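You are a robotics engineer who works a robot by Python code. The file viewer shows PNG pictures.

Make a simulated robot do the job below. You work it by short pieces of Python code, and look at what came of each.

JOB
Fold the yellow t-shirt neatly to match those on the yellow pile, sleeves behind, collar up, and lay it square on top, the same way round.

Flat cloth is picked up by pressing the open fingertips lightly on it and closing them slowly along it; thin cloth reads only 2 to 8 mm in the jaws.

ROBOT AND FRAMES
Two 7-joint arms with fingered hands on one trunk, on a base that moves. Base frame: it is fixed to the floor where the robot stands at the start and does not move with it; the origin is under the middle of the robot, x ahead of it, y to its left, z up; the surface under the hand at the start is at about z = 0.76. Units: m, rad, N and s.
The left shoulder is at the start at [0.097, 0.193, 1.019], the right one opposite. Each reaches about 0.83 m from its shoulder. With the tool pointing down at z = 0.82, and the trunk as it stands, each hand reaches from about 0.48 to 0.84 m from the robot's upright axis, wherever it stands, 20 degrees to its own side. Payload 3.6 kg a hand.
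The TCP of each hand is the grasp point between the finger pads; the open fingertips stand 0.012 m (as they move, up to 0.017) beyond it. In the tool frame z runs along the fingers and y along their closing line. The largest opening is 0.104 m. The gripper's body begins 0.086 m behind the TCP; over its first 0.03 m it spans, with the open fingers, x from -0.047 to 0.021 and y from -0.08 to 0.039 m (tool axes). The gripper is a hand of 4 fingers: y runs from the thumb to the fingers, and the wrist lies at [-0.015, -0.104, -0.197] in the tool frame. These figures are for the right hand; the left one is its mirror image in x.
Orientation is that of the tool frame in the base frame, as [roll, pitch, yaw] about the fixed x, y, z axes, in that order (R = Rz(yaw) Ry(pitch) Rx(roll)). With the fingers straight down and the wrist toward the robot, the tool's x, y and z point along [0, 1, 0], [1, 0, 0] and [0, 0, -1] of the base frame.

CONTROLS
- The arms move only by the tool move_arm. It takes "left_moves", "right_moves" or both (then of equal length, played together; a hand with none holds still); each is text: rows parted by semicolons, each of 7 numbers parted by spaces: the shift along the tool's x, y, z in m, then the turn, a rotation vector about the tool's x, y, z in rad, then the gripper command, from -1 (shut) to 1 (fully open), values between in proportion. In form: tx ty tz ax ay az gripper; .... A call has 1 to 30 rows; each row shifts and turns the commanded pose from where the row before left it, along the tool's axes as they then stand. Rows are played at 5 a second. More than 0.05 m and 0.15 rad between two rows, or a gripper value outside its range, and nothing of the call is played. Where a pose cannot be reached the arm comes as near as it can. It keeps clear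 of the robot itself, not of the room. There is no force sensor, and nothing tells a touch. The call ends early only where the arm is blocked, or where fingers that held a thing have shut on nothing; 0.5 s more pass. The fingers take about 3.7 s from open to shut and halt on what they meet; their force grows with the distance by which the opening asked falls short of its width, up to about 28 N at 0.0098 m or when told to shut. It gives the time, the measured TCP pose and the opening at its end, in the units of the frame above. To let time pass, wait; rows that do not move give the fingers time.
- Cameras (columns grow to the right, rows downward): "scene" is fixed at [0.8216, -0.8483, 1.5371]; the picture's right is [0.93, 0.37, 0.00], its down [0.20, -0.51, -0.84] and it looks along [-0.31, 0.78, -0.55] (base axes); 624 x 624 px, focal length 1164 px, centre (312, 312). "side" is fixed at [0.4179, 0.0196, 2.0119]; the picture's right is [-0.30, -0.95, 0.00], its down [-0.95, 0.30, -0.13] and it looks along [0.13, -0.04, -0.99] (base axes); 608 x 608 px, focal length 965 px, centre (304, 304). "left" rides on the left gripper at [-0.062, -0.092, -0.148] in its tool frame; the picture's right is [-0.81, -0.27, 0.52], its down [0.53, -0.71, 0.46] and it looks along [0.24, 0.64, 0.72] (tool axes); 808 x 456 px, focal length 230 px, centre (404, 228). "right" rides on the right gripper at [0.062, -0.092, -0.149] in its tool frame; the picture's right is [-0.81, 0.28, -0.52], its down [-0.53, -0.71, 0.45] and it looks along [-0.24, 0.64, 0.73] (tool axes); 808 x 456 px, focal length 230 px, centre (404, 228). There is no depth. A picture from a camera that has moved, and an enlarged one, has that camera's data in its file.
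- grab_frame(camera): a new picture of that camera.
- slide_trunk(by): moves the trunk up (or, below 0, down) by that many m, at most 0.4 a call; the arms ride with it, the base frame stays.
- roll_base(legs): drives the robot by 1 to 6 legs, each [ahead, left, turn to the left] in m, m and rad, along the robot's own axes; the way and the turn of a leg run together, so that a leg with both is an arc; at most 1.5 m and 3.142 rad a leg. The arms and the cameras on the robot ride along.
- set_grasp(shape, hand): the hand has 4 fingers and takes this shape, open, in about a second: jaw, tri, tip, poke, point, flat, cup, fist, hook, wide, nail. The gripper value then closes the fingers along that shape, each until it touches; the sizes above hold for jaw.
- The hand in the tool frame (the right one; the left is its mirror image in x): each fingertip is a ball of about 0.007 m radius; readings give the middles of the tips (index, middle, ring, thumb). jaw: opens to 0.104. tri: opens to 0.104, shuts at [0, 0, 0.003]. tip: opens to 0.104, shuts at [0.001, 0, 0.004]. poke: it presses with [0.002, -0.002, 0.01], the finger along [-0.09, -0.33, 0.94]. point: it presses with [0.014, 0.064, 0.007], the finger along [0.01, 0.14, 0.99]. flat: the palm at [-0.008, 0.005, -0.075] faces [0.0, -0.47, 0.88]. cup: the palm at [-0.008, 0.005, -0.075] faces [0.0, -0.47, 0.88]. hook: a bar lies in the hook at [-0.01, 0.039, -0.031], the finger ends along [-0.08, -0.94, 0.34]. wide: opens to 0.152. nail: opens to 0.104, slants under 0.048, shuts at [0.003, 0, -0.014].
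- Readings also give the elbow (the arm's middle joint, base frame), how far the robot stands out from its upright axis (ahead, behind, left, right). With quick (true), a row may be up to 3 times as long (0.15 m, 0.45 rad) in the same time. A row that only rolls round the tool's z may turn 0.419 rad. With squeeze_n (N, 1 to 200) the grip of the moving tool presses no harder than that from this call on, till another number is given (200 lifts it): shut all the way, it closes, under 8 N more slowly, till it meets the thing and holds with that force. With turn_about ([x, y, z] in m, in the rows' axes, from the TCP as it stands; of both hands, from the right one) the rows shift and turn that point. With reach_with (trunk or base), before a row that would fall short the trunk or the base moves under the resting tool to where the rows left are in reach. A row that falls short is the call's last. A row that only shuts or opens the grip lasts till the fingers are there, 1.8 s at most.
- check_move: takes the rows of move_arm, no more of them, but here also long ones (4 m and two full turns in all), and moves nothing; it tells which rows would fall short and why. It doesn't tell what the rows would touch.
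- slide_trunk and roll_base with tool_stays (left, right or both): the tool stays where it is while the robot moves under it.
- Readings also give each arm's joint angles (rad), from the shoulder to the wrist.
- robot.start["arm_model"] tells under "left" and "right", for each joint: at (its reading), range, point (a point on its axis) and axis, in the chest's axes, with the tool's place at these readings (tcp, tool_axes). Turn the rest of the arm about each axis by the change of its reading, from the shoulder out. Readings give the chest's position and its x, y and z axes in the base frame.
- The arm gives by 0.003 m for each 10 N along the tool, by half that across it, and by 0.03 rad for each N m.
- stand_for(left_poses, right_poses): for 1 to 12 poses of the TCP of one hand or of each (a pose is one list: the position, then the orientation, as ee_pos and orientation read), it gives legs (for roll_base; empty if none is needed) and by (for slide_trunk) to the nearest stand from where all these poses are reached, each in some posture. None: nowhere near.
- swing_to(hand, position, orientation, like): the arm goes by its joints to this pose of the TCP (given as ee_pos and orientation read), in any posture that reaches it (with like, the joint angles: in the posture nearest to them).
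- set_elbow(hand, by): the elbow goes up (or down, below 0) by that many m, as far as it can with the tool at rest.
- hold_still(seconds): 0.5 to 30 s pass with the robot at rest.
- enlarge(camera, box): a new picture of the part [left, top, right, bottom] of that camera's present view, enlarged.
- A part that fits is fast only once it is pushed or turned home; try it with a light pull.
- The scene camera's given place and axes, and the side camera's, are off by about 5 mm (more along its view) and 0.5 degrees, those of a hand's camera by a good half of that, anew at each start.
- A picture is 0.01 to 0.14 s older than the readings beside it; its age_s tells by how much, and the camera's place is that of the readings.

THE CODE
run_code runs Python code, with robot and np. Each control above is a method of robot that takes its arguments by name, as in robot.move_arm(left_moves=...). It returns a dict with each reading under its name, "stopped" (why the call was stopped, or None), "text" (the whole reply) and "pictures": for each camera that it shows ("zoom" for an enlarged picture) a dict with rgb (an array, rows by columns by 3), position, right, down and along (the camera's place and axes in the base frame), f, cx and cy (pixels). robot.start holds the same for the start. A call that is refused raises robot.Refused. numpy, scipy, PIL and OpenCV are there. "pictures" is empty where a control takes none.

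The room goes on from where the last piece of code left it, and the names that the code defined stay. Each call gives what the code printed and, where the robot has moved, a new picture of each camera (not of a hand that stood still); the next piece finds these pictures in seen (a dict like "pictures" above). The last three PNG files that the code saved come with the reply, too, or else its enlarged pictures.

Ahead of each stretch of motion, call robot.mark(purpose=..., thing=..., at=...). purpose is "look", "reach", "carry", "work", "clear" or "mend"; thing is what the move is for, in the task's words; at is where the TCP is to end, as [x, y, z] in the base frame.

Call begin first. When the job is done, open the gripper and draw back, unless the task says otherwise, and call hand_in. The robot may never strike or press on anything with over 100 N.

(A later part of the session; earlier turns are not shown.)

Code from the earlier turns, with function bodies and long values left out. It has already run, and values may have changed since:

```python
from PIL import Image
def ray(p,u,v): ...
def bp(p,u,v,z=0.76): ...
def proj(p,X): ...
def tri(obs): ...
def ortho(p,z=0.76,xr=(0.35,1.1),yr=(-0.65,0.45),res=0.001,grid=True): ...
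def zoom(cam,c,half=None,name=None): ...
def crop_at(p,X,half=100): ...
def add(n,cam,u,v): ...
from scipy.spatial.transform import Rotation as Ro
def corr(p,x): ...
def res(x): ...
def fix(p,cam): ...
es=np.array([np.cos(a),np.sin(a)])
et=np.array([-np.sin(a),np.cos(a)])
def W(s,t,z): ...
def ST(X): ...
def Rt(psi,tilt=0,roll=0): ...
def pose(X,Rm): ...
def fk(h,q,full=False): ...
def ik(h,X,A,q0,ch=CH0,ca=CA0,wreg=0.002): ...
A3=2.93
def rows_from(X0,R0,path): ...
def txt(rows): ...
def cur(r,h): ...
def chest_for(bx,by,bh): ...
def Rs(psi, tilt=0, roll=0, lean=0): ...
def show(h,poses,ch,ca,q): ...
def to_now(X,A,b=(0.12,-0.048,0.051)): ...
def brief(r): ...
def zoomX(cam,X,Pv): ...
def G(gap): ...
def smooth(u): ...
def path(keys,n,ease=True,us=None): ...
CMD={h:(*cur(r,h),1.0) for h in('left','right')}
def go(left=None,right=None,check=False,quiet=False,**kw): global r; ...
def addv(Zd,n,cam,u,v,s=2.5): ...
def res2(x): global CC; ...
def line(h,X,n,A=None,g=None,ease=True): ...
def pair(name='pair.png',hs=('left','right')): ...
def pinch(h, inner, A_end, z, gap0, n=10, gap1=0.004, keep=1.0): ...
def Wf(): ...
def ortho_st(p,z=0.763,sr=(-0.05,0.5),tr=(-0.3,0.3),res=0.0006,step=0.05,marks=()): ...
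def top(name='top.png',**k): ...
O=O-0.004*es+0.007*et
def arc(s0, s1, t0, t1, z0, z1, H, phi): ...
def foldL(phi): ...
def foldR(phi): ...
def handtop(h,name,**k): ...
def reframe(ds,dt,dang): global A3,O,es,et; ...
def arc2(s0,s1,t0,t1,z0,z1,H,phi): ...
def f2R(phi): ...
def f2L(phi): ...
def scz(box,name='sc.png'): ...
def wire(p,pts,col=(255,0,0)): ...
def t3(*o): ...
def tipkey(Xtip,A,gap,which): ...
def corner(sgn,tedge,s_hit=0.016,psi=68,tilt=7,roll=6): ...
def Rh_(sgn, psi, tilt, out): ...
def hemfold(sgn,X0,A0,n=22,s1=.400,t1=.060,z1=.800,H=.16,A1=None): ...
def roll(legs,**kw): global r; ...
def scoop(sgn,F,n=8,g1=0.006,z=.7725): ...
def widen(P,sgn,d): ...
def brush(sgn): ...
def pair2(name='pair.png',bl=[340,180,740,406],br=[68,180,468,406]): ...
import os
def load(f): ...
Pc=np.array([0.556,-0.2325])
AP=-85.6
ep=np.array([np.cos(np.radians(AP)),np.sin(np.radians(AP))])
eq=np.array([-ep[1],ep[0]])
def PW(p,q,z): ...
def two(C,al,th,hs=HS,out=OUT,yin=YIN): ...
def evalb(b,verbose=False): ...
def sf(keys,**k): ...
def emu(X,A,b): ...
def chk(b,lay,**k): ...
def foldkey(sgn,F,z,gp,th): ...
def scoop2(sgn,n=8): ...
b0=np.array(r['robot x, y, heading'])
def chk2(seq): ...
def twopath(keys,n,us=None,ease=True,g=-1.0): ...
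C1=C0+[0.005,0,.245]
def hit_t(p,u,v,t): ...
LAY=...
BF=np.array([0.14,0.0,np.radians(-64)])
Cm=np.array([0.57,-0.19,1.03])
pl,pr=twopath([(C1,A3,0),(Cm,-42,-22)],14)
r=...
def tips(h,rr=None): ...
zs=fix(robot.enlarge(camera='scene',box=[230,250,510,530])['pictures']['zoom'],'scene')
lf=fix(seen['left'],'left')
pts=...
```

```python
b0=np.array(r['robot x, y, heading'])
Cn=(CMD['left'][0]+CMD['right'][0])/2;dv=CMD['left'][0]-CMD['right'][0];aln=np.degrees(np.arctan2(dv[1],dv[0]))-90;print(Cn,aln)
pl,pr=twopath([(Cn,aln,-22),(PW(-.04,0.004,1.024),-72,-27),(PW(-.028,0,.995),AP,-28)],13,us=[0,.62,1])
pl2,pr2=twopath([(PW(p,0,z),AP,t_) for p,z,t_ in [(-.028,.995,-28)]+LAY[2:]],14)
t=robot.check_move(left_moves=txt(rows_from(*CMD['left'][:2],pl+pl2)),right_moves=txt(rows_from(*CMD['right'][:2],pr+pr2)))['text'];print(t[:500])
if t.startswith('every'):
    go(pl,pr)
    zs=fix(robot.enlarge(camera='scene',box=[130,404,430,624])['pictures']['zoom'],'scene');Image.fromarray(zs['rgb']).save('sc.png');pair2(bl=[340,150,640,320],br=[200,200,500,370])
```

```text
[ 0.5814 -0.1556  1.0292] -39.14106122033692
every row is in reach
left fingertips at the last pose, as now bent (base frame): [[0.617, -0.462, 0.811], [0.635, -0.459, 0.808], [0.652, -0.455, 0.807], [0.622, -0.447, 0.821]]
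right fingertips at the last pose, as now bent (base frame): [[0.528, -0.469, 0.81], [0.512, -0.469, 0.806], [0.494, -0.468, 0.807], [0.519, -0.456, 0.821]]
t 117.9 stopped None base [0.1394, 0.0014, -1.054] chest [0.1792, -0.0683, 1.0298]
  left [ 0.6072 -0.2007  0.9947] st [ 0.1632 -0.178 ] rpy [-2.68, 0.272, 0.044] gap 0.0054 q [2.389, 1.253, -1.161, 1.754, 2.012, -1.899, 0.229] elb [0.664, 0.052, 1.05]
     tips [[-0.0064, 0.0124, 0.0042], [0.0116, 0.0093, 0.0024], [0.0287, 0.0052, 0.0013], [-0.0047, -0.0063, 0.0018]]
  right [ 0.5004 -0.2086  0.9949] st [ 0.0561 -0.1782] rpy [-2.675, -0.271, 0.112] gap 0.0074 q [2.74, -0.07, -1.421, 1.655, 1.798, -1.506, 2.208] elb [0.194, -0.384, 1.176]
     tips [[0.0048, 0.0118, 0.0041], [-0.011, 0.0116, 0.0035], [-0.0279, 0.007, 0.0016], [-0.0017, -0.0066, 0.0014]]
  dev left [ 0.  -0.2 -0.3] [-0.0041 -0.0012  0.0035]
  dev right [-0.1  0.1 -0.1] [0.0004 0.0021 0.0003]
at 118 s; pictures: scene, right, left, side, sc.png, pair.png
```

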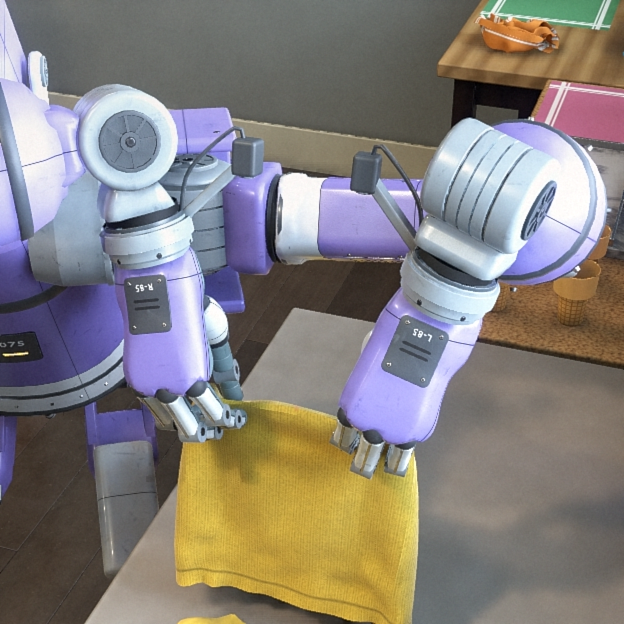

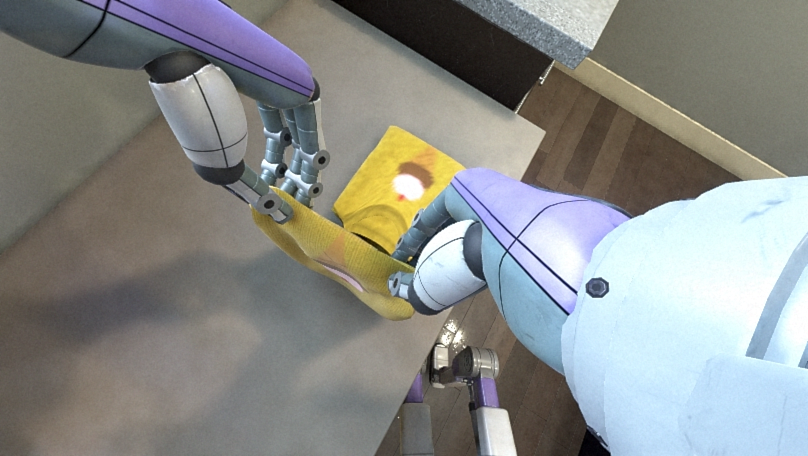

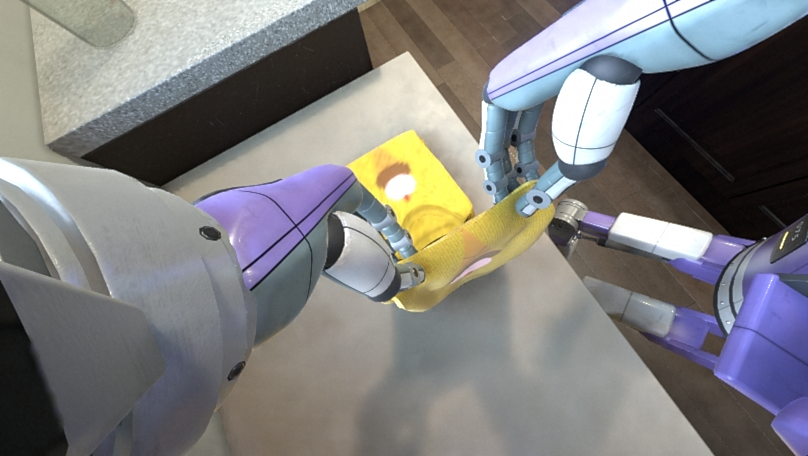

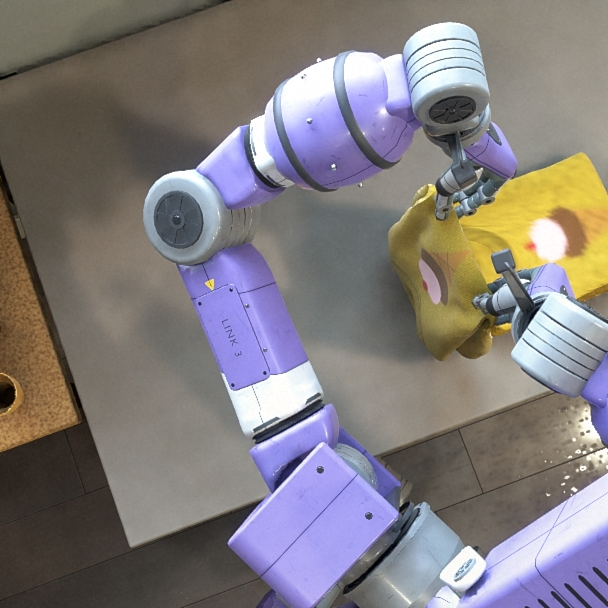

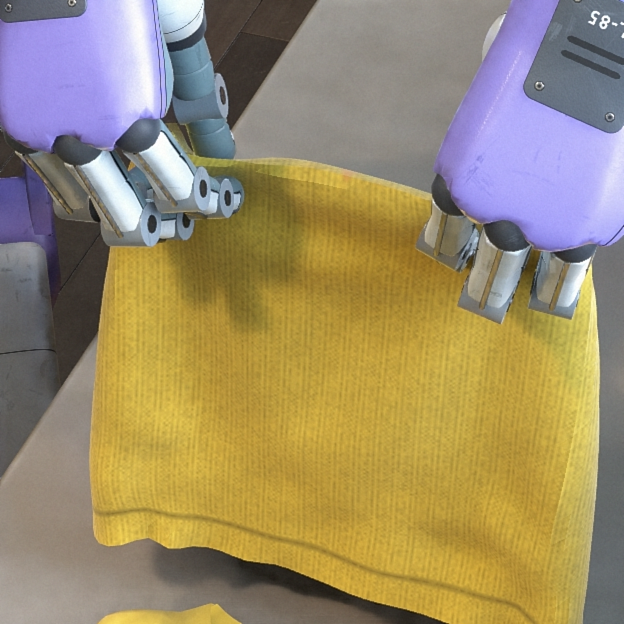

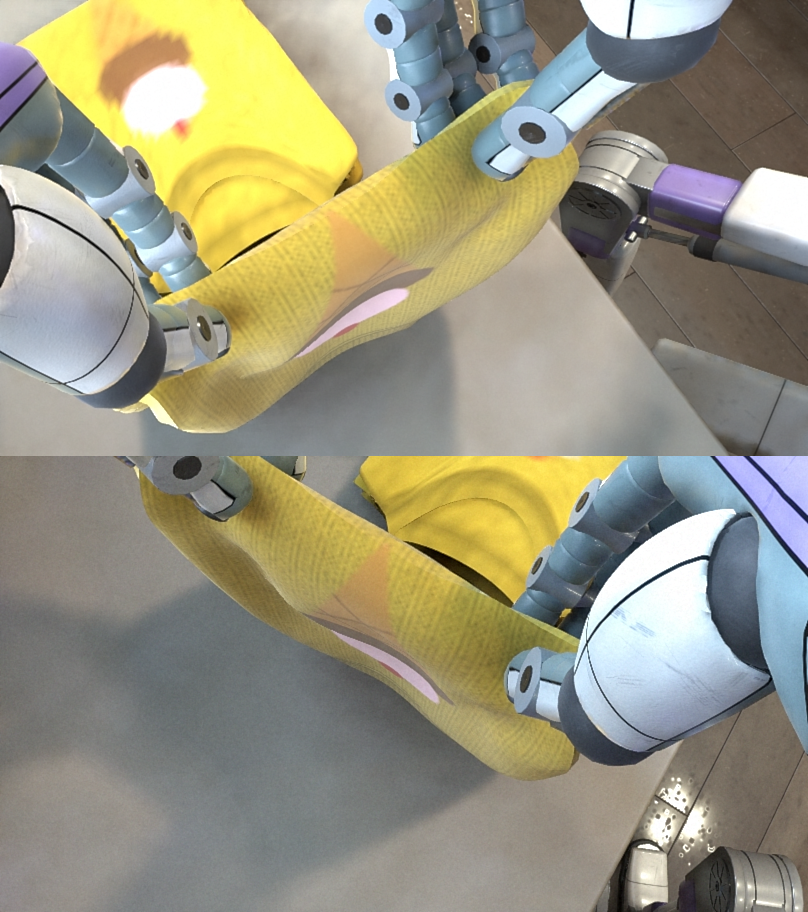

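```python
def PQ(X): d=np.asarray(X)[:2]-Pc;return np.array([d@ep,d@eq])
def hit_p(p,u,v,pp):
    o,d=ray(p,u,v);e=np.array([*ep,0]);k=(pp-PQ(o)[0])/(d@e);X=o+k*d;return np.round([*PQ(X),X[2]],3)
for uv in[(100,544),(260,562),(400,600)]: print([hit_p(zs,*uv,pp) for pp in(-.05,-.03,-.01)])
sdn=fix(seen['side'],'side')
X,e=tri([(zs,100,542),(sdn,478,357)]);print(PQ(X),X[2],e)
```

```text
[array([-0.05 , -0.124,  0.753]), array([-0.03 , -0.114,  0.776]), array([-0.01 , -0.104,  0.799])]
[array([-0.05 , -0.049,  0.765]), array([-0.03 , -0.041,  0.788]), array([-0.01 , -0.034,  0.81 ])]
[array([-0.05 ,  0.013,  0.762]), array([-0.03 ,  0.019,  0.785]), array([-0.01 ,  0.025,  0.808])]
[-0.0178 -0.1071] 0.7909477017185388 [array([ 1.4, -0. ]), array([0.3, 0.3])]
at 118 s; pictures: none, as the robot has not moved
```

```python
QO=0.002
KEYS=[(-.028,.995,-28),(-.012,.981,-28),(.035,.969,-28),(.085,.948,-29),(.125,.920,-30)]
pl,pr=twopath([(PW(p,QO*min(1,i),z),AP,t_) for i,(p,z,t_) in enumerate(KEYS)],11,us=[0,.17,.45,.73,1])
go(pl,pr)
def ptop(name='top.png',z=0.81,cam='side',**k):
    global O,es,et
    sv=(O,es,et);O,es,et=Pc,ep,eq
    p=fix(robot.grab_frame(camera=cam)['pictures'][cam],cam)
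    im=ortho_st(p,z=z,sr=(-.08,.29),tr=(-.16,.16),res=0.0005,marks=[(0,.0495),(0,-.0495),(.02,.089),(.03,-.089),(.217,.088),(.224,0),(.217,-.088),(.12,.089),(.12,-.089)]);O,es,et=sv
    if name: Image.fromarray(im).save(name)
    return im
Image.fromarray(np.hstack([ptop(None,.80),ptop(None,.80,'left')])).save('top.png');scz([80,424,440,624]);pair2(bl=[300,150,640,342],br=[168,150,508,342])
```

```text
t 121.6 stopped None base [0.1394, 0.0014, -1.054] chest [0.1789, -0.0681, 1.0313]
  left [ 0.6202 -0.3537  0.9202] st [ 0.1651 -0.3315] rpy [-2.644, 0.27, 0.048] gap 0.0054 q [2.267, 0.838, -1.278, 1.311, 1.789, -1.74, 0.089] elb [0.653, -0.081, 1.04]
     tips [[-0.0064, 0.0124, 0.0042], [0.0116, 0.0093, 0.0024], [0.0284, 0.0059, 0.0001], [-0.0047, -0.0063, 0.0018]]
  right [ 0.5136 -0.3619  0.92  ] st [ 0.0582 -0.332 ] rpy [-2.647, -0.271, 0.105] gap 0.0074 q [2.501, 0.119, -1.567, 1.513, 1.639, -1.4, 1.845] elb [0.16, -0.442, 1.108]
     tips [[0.0048, 0.0118, 0.0041], [-0.011, 0.0116, 0.0035], [-0.0284, 0.0066, 0.0012], [-0.0017, -0.0066, 0.0014]]
  dev left [-0.7 -0.8  0.2] [-0.0042 -0.0043 -0.0022]
  dev right [-0.6 -0.8  0. ] [-0.0076  0.0023  0.0008]
at 122 s; pictures: scene, right, left, side, top.png, sc.png, pair.png
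```

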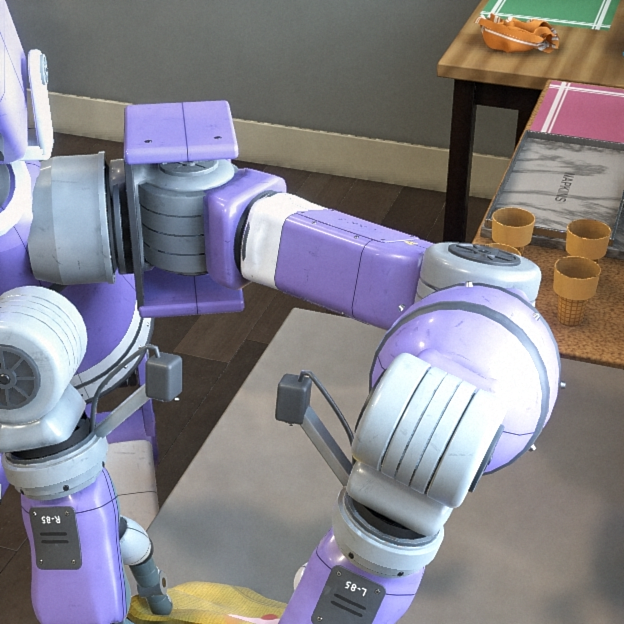

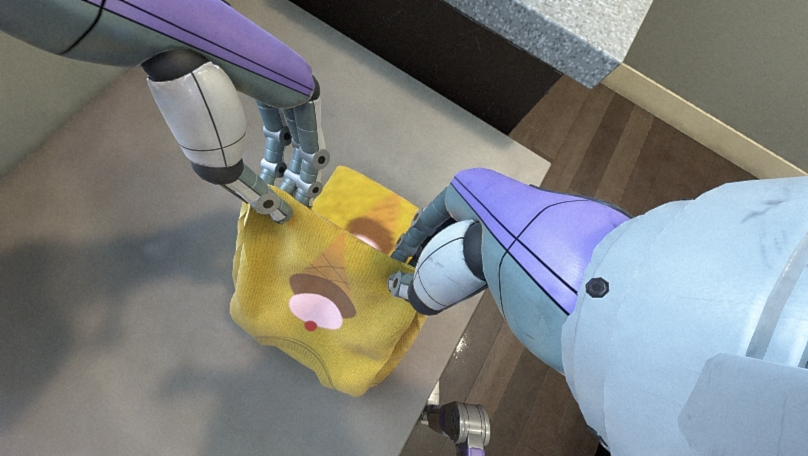

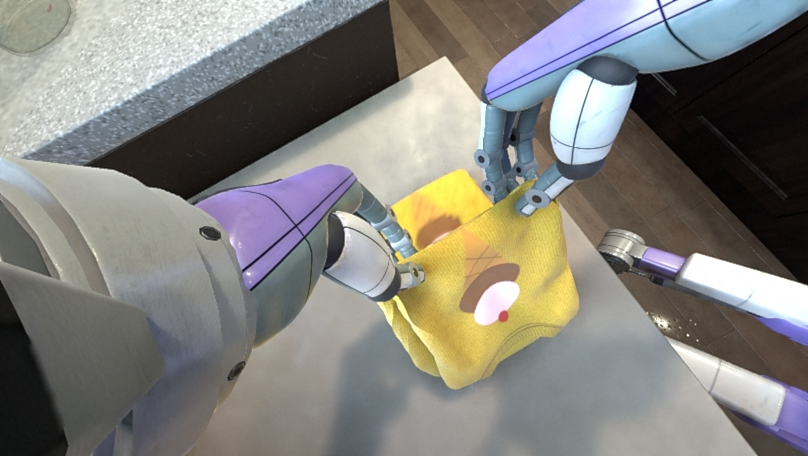

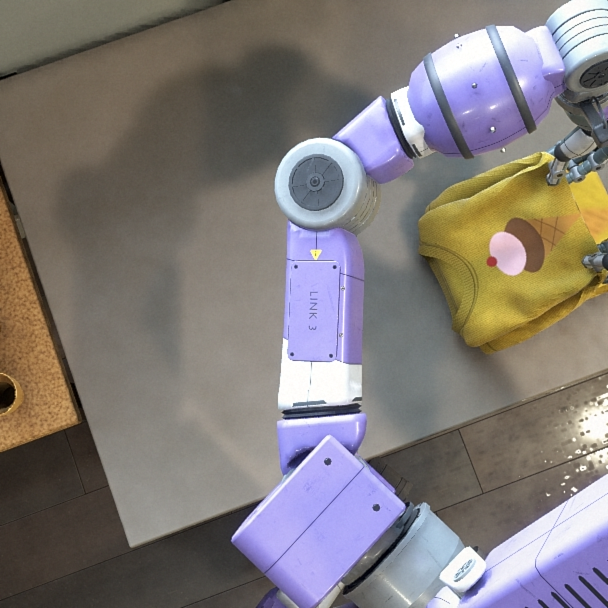

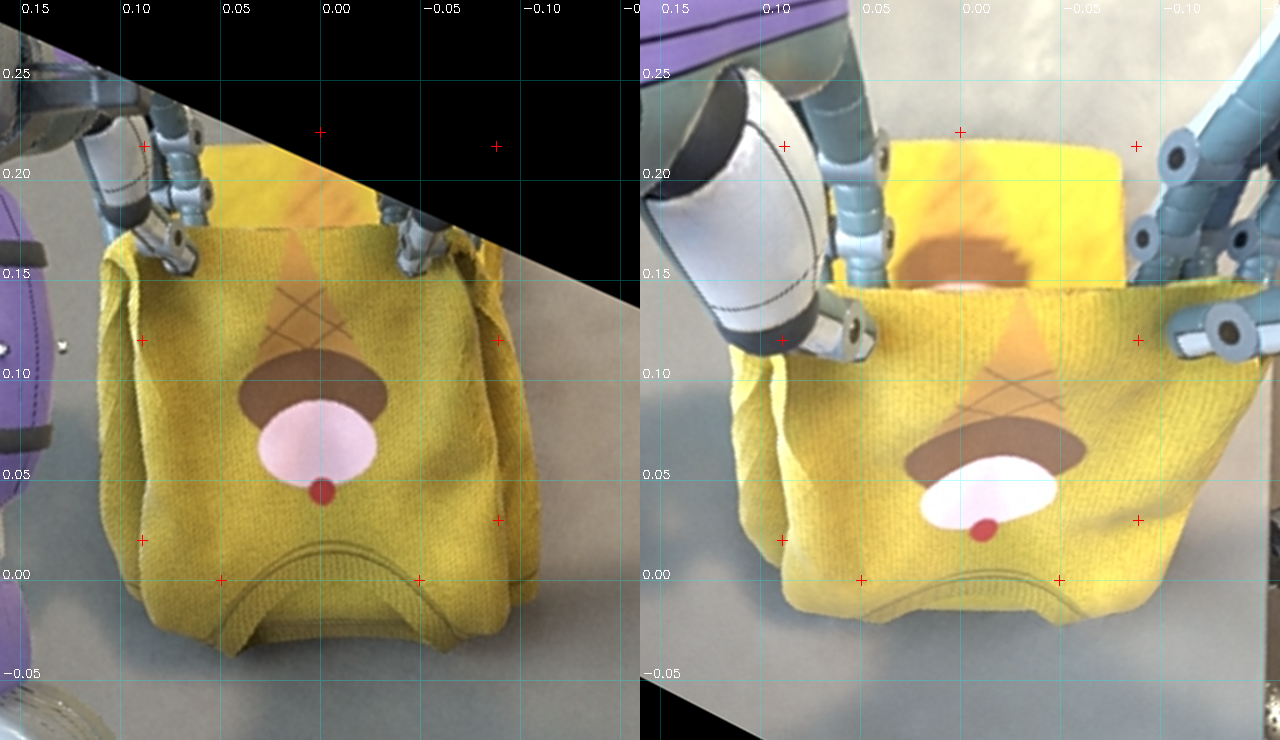

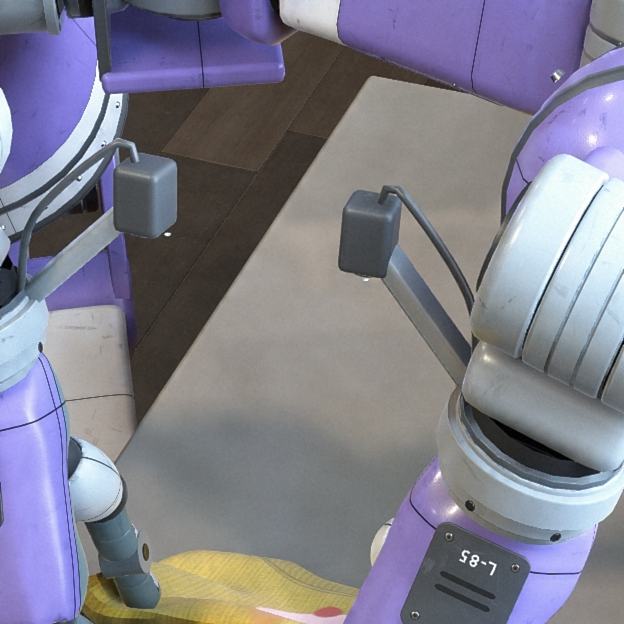

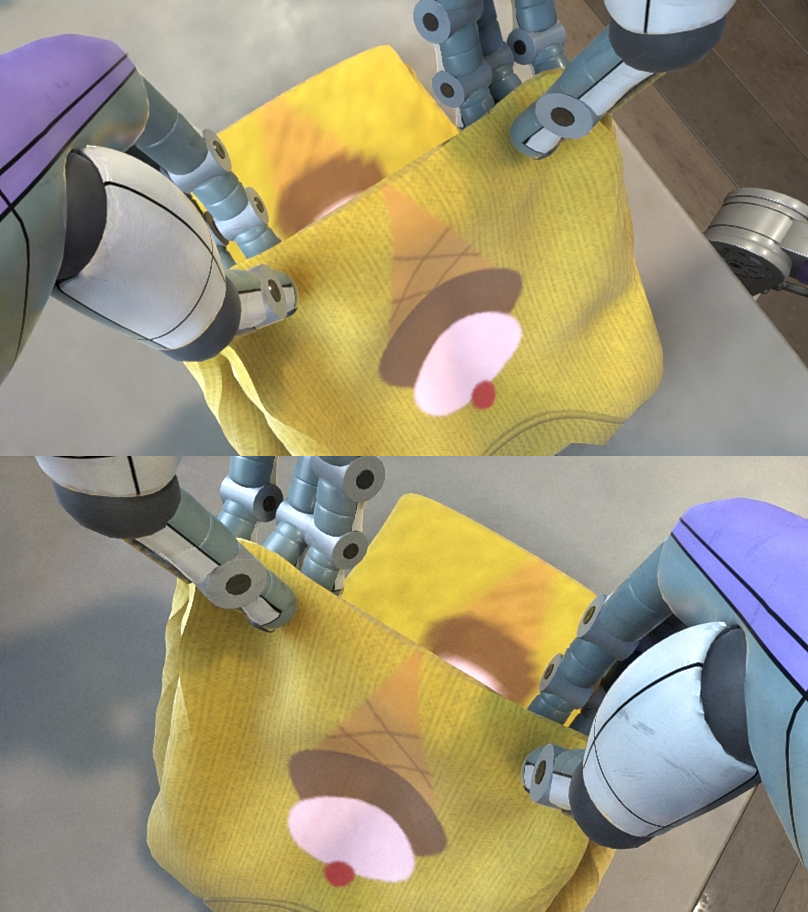

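```python
QO=0.003
KEYS=[(.125,.920,-30),(.160,.888,-31),(.188,.852,-33),(.203,.824,-35)]
pl,pr=twopath([(PW(p,QO,z),AP,t_) for i,(p,z,t_) in enumerate(KEYS)],8)
go(pl,pr)
Image.fromarray(np.hstack([ptop(None,.81),ptop(None,.81,'left')])).save('top.png');pair2(bl=[330,170,730,396],br=[78,170,478,396])
```

```text
t 124.1 stopped None base [0.1394, 0.0014, -1.054] chest [0.1789, -0.0681, 1.031]
  left [ 0.6274 -0.4303  0.8241] st [ 0.1668 -0.4084] rpy [-2.555, 0.275, 0.075] gap 0.0045 q [2.169, 0.499, -1.374, 0.773, 1.698, -1.649, -0.143] elb [0.604, -0.176, 1.011]
     tips [[-0.0055, 0.0105, 0.0049], [0.0116, 0.0093, 0.0024], [0.0284, 0.0059, 0.0001], [-0.0047, -0.0063, 0.0018]]
  right [ 0.5209 -0.4387  0.8241] st [ 0.0599 -0.4091] rpy [-2.55, -0.272, 0.081] gap 0.0074 q [2.286, 0.143, -1.634, 1.262, 1.602, -1.271, 1.566] elb [0.16, -0.456, 1.039]
     tips [[0.0048, 0.0118, 0.0041], [-0.011, 0.0116, 0.0035], [-0.0284, 0.0066, 0.0012], [-0.0017, -0.0066, 0.0014]]
  dev left [-0.5  0.3  0.1] [-0.006  -0.0006  0.0006]
  dev right [-0.3  0.1  0.1] [-0.0014  0.0031  0.0031]
at 125 s; pictures: scene, right, left, side, top.png, pair.png
```

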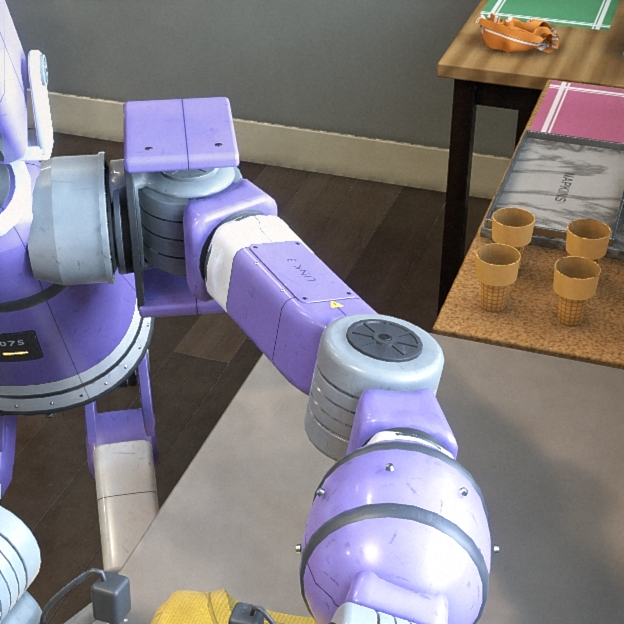

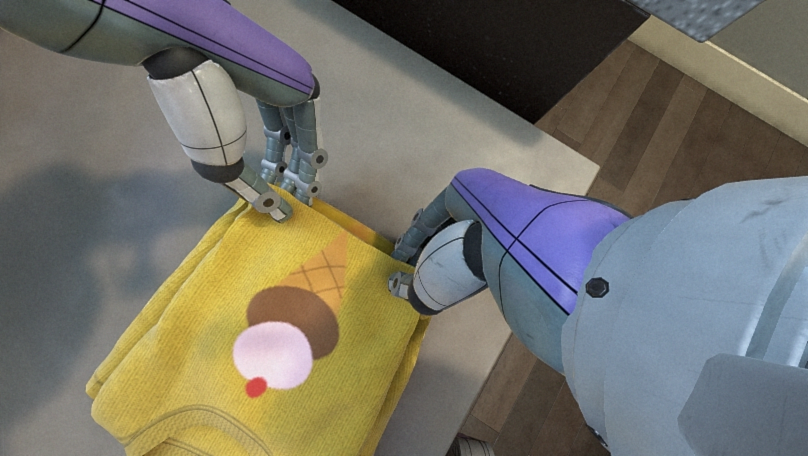

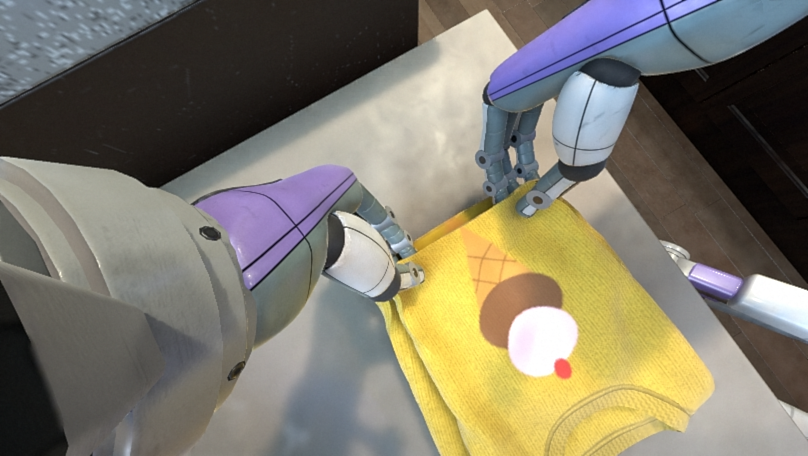

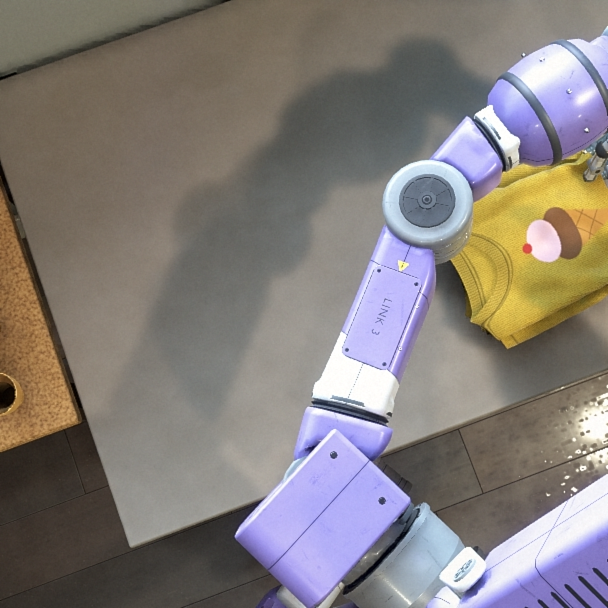

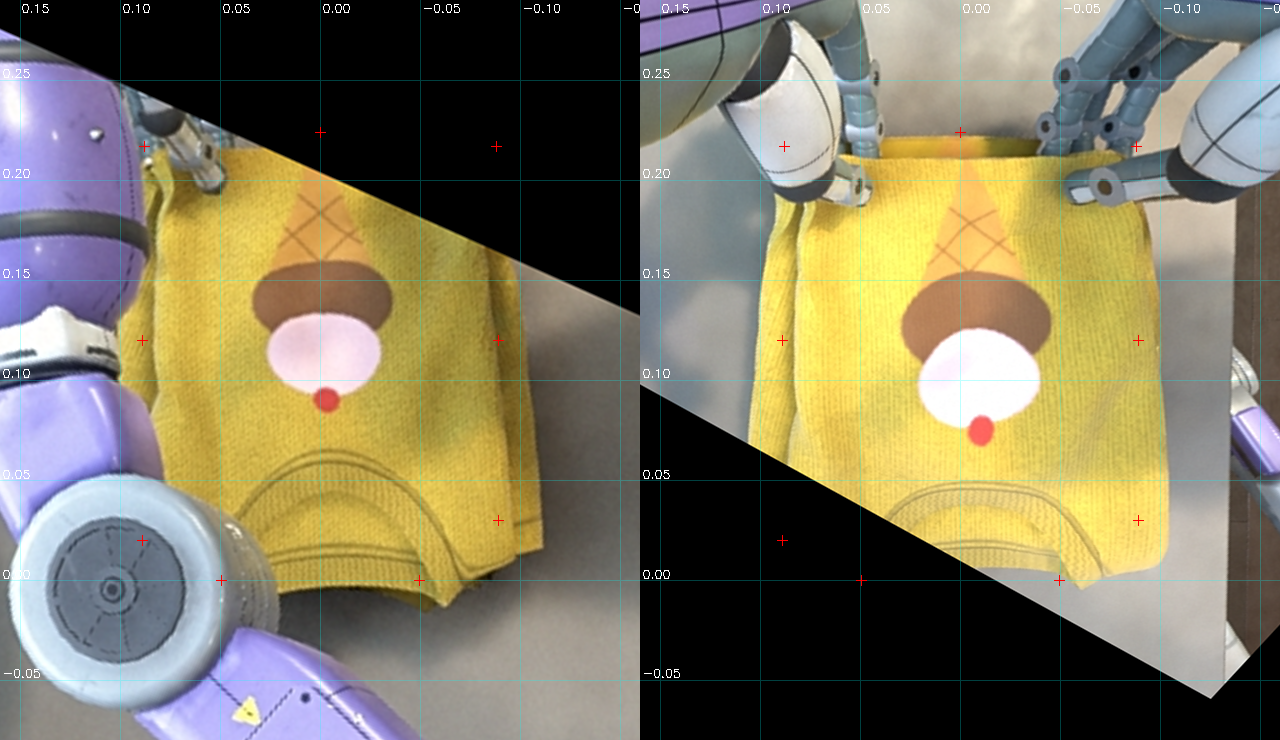

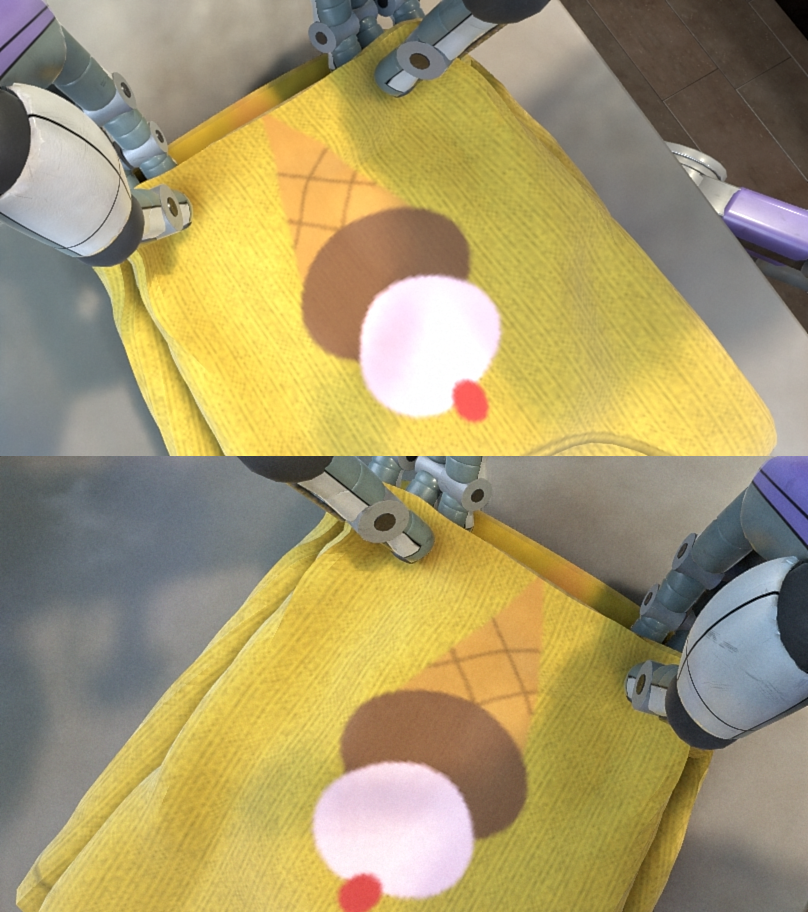

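```python
pl,pr=twopath([(PW(.203,QO,.824),AP,-35),(PW(.213,0.003,.818),AP-2.5,-36)],4)
go(pl,pr,check=True);go(pl,pr)
Image.fromarray(np.hstack([ptop(None,.815),ptop(None,.81,'right')])).save('top.png');pair2(bl=[330,170,730,396],br=[78,170,478,396])
```

```text
every row is in reach
t 126.6 stopped None base [0.1394, 0.0014, -1.054] chest [0.1786, -0.0678, 1.0311]
  left [ 0.6284 -0.4426  0.8187] st [ 0.1669 -0.4208] rpy [-2.536, 0.275, 0.037] gap 0.0035 q [2.182, 0.37, -1.386, 0.543, 1.681, -1.677, -0.284] elb [0.578, -0.206, 1.014]
     tips [[-0.0067, 0.0116, 0.0051], [0.0107, 0.0085, 0.003], [0.0279, 0.0045, 0.0007], [-0.0047, -0.0063, 0.0018]]
  right [ 0.521  -0.4464  0.8203] st [ 0.0595 -0.4168] rpy [-2.536, -0.274, 0.033] gap 0.007 q [2.276, 0.147, -1.632, 1.243, 1.599, -1.267, 1.588] elb [0.159, -0.457, 1.036]
     tips [[0.005, 0.0109, 0.004], [-0.0102, 0.0101, 0.0041], [-0.0264, 0.006, 0.0014], [0.0001, -0.007, 0.0009]]
  dev left [-0.4  0.3  0.7] [-0.0052 -0.0003  0.0011]
  dev right [-0.9  0.   2.3] [-0.0052  0.001   0.0026]
at 127 s; pictures: scene, right, left, side, top.png, pair.png
```

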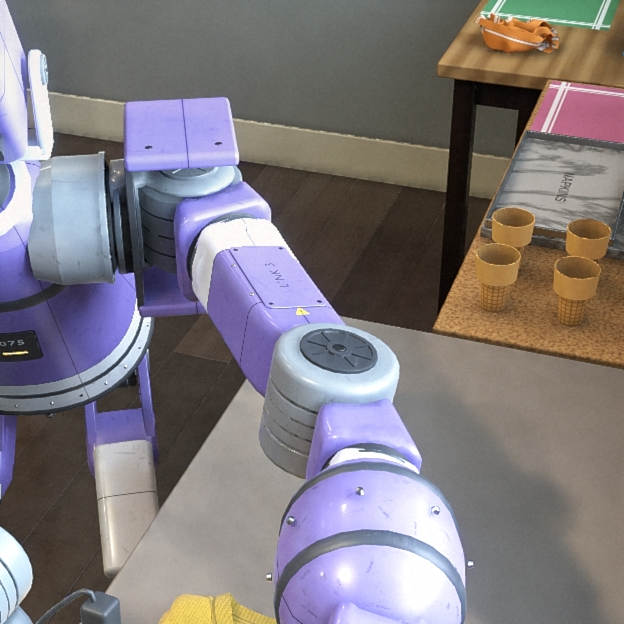

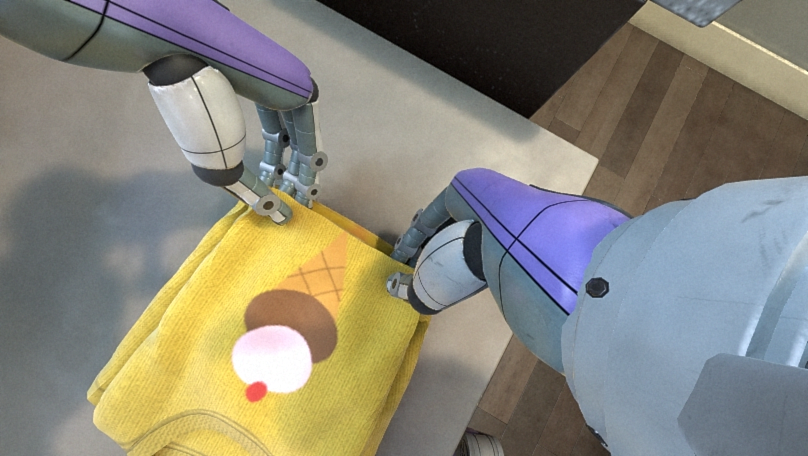

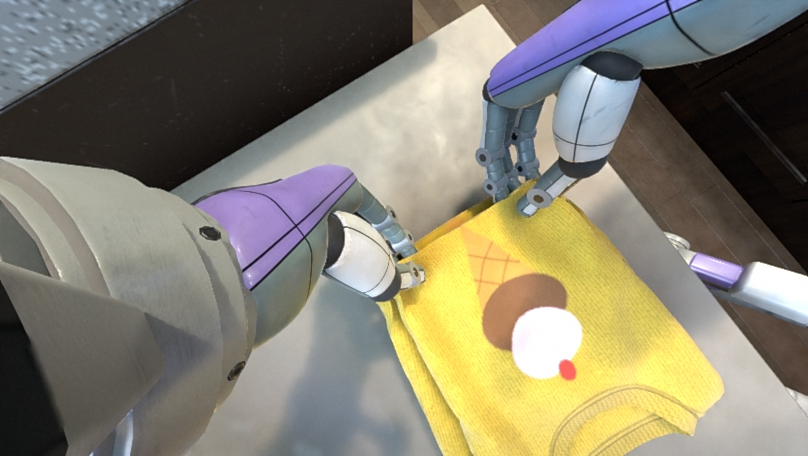

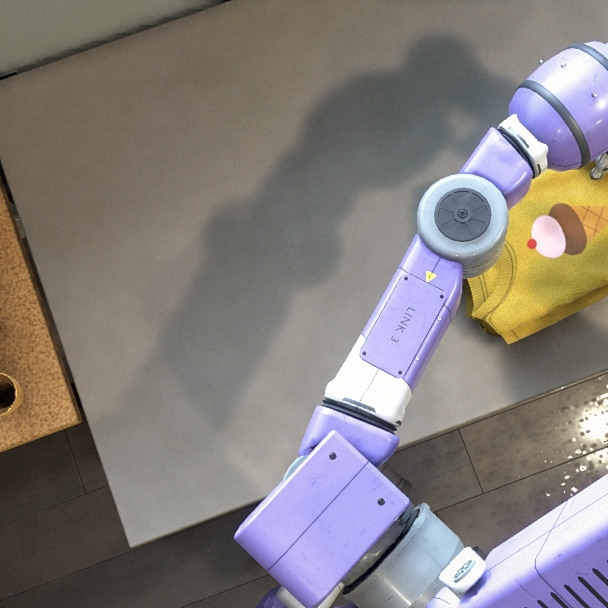

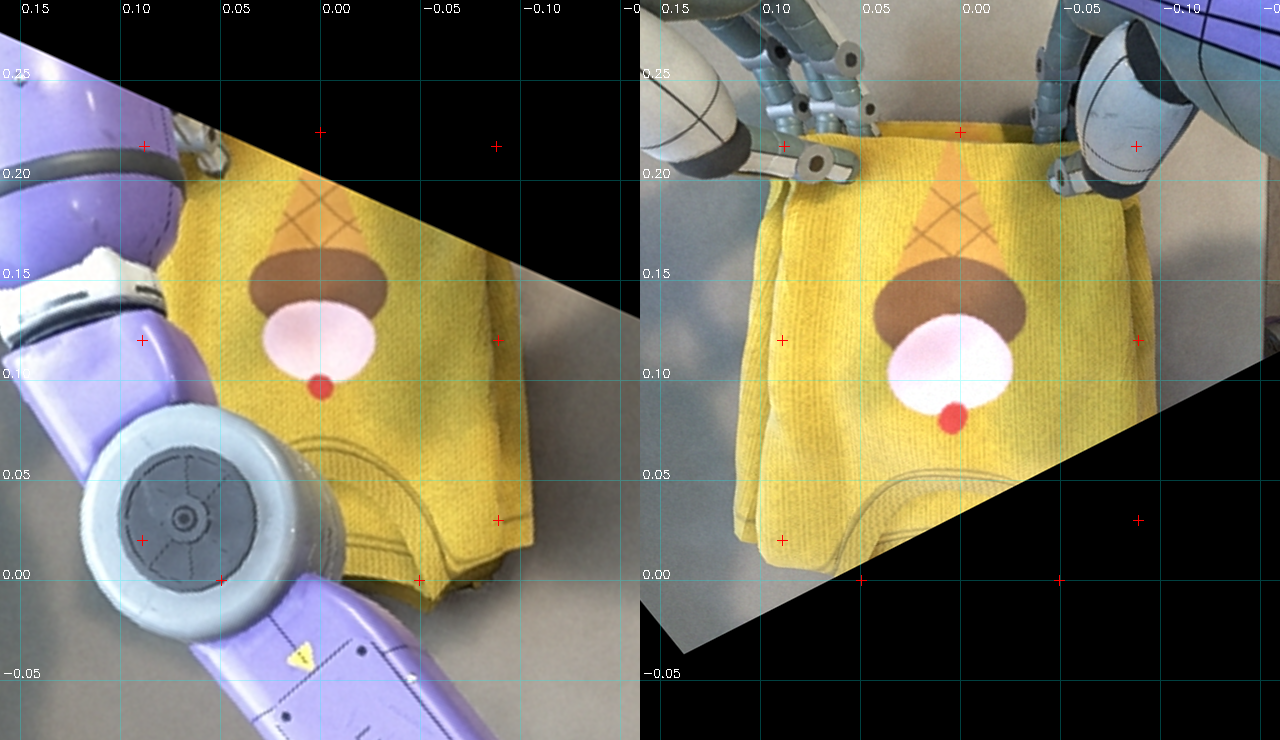

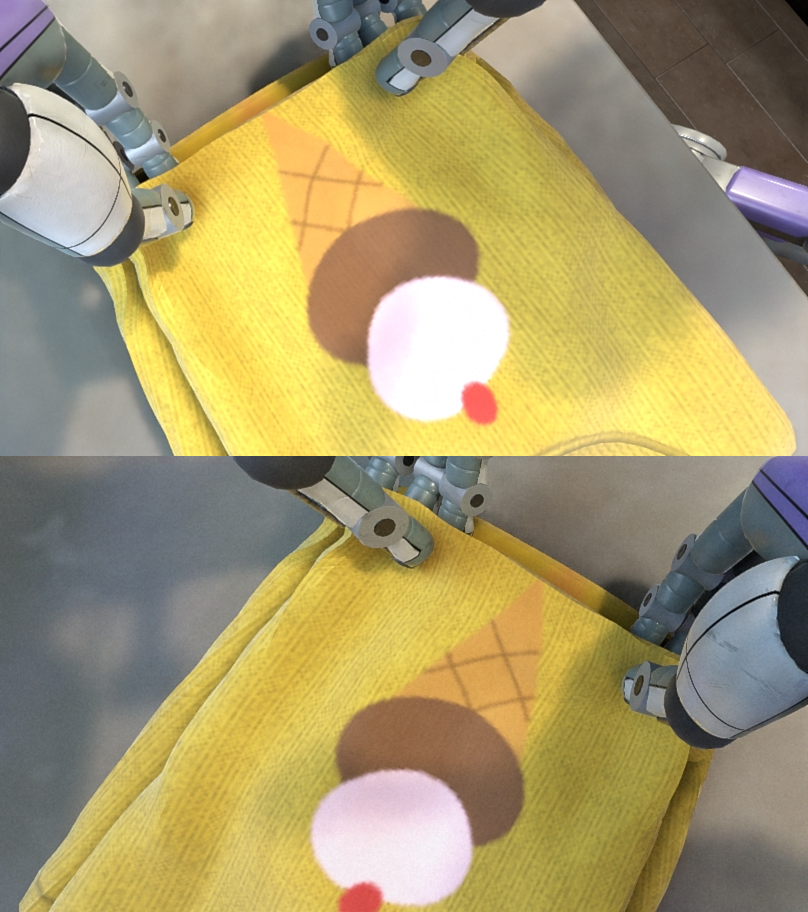

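```python
def pimg(p,z,sr=(.15,.27),tr=(-.12,.12),res=0.0004):
    global O,es,et
    sv=(O,es,et);O,es,et=Pc,ep,eq
    im=ortho_st(p,z=z,sr=sr,tr=tr,res=res,step=0.02);O,es,et=sv;return im
fs=sorted(os.listdir('pics'));ls=[f[:-5] for f in fs if f.endswith('left.json')];rs=[f[:-5] for f in fs if f.endswith('right.json')];print(ls[-8:])
Image.fromarray(np.vstack([np.hstack([pimg(fix(load(a),'left'),.79),pimg(fix(load(a.replace('left','right')),'right'),.79)]) for a in [f for f in ls if f.replace('left','right') in rs][-4:]])).save('m.png')
```

```text
['335_left', '338_left', '347_left', '350_left', '354_left', '357_left', '360_left', '367_left']
at 127 s; pictures: m.png
```

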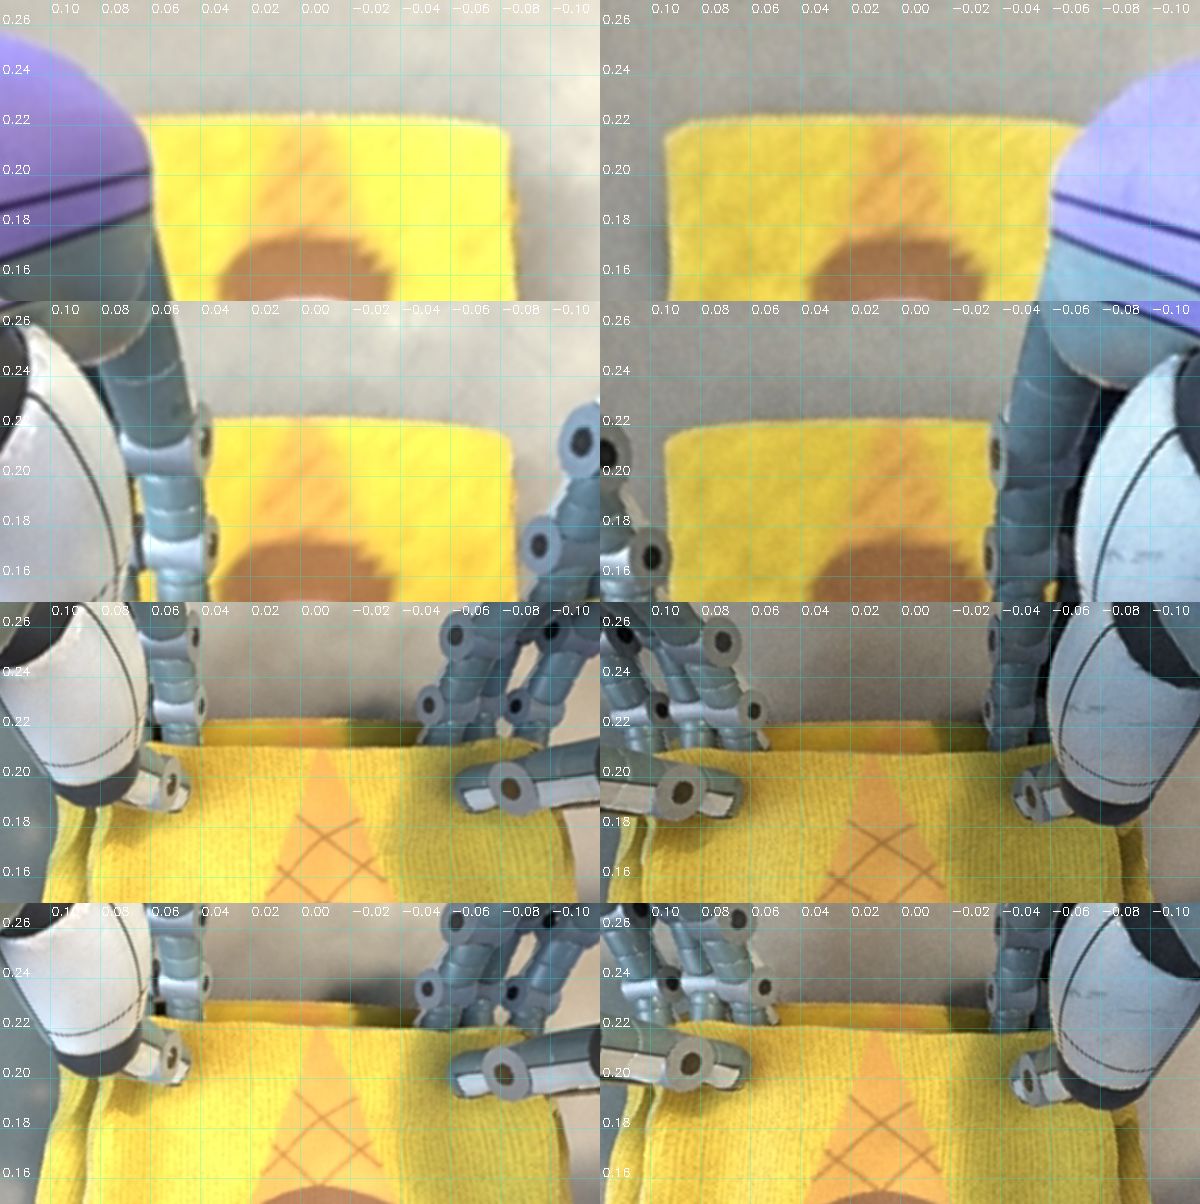

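```python
AP2=AP-1.0
pl,pr=twopath([(PW(.213,.003,.818),AP-2.5,-36),(PW(.215,.003,.827),AP-2.5,-33),(PW(.224,.003,.825),AP-2.5,-31)],6,us=[0,.4,1])
go(pl,pr,check=True);go(pl,pr,quiet=True)
fs=sorted(os.listdir('pics'))
Image.fromarray(np.hstack([pimg(fix(robot.grab_frame(camera=h)['pictures'][h],h),.80) for h in('left','right')])).save('m.png');ptop('top.png',.815);
```

```text
every row is in reach
  dev left [-0.4 -0.8  0.8] [0.0021 0.0046 0.0026]
  dev right [-0.4 -0.7  0.7] [ 0.0031  0.0006 -0.0007]
at 130 s; pictures: scene, right, left, side, m.png, top.png
```

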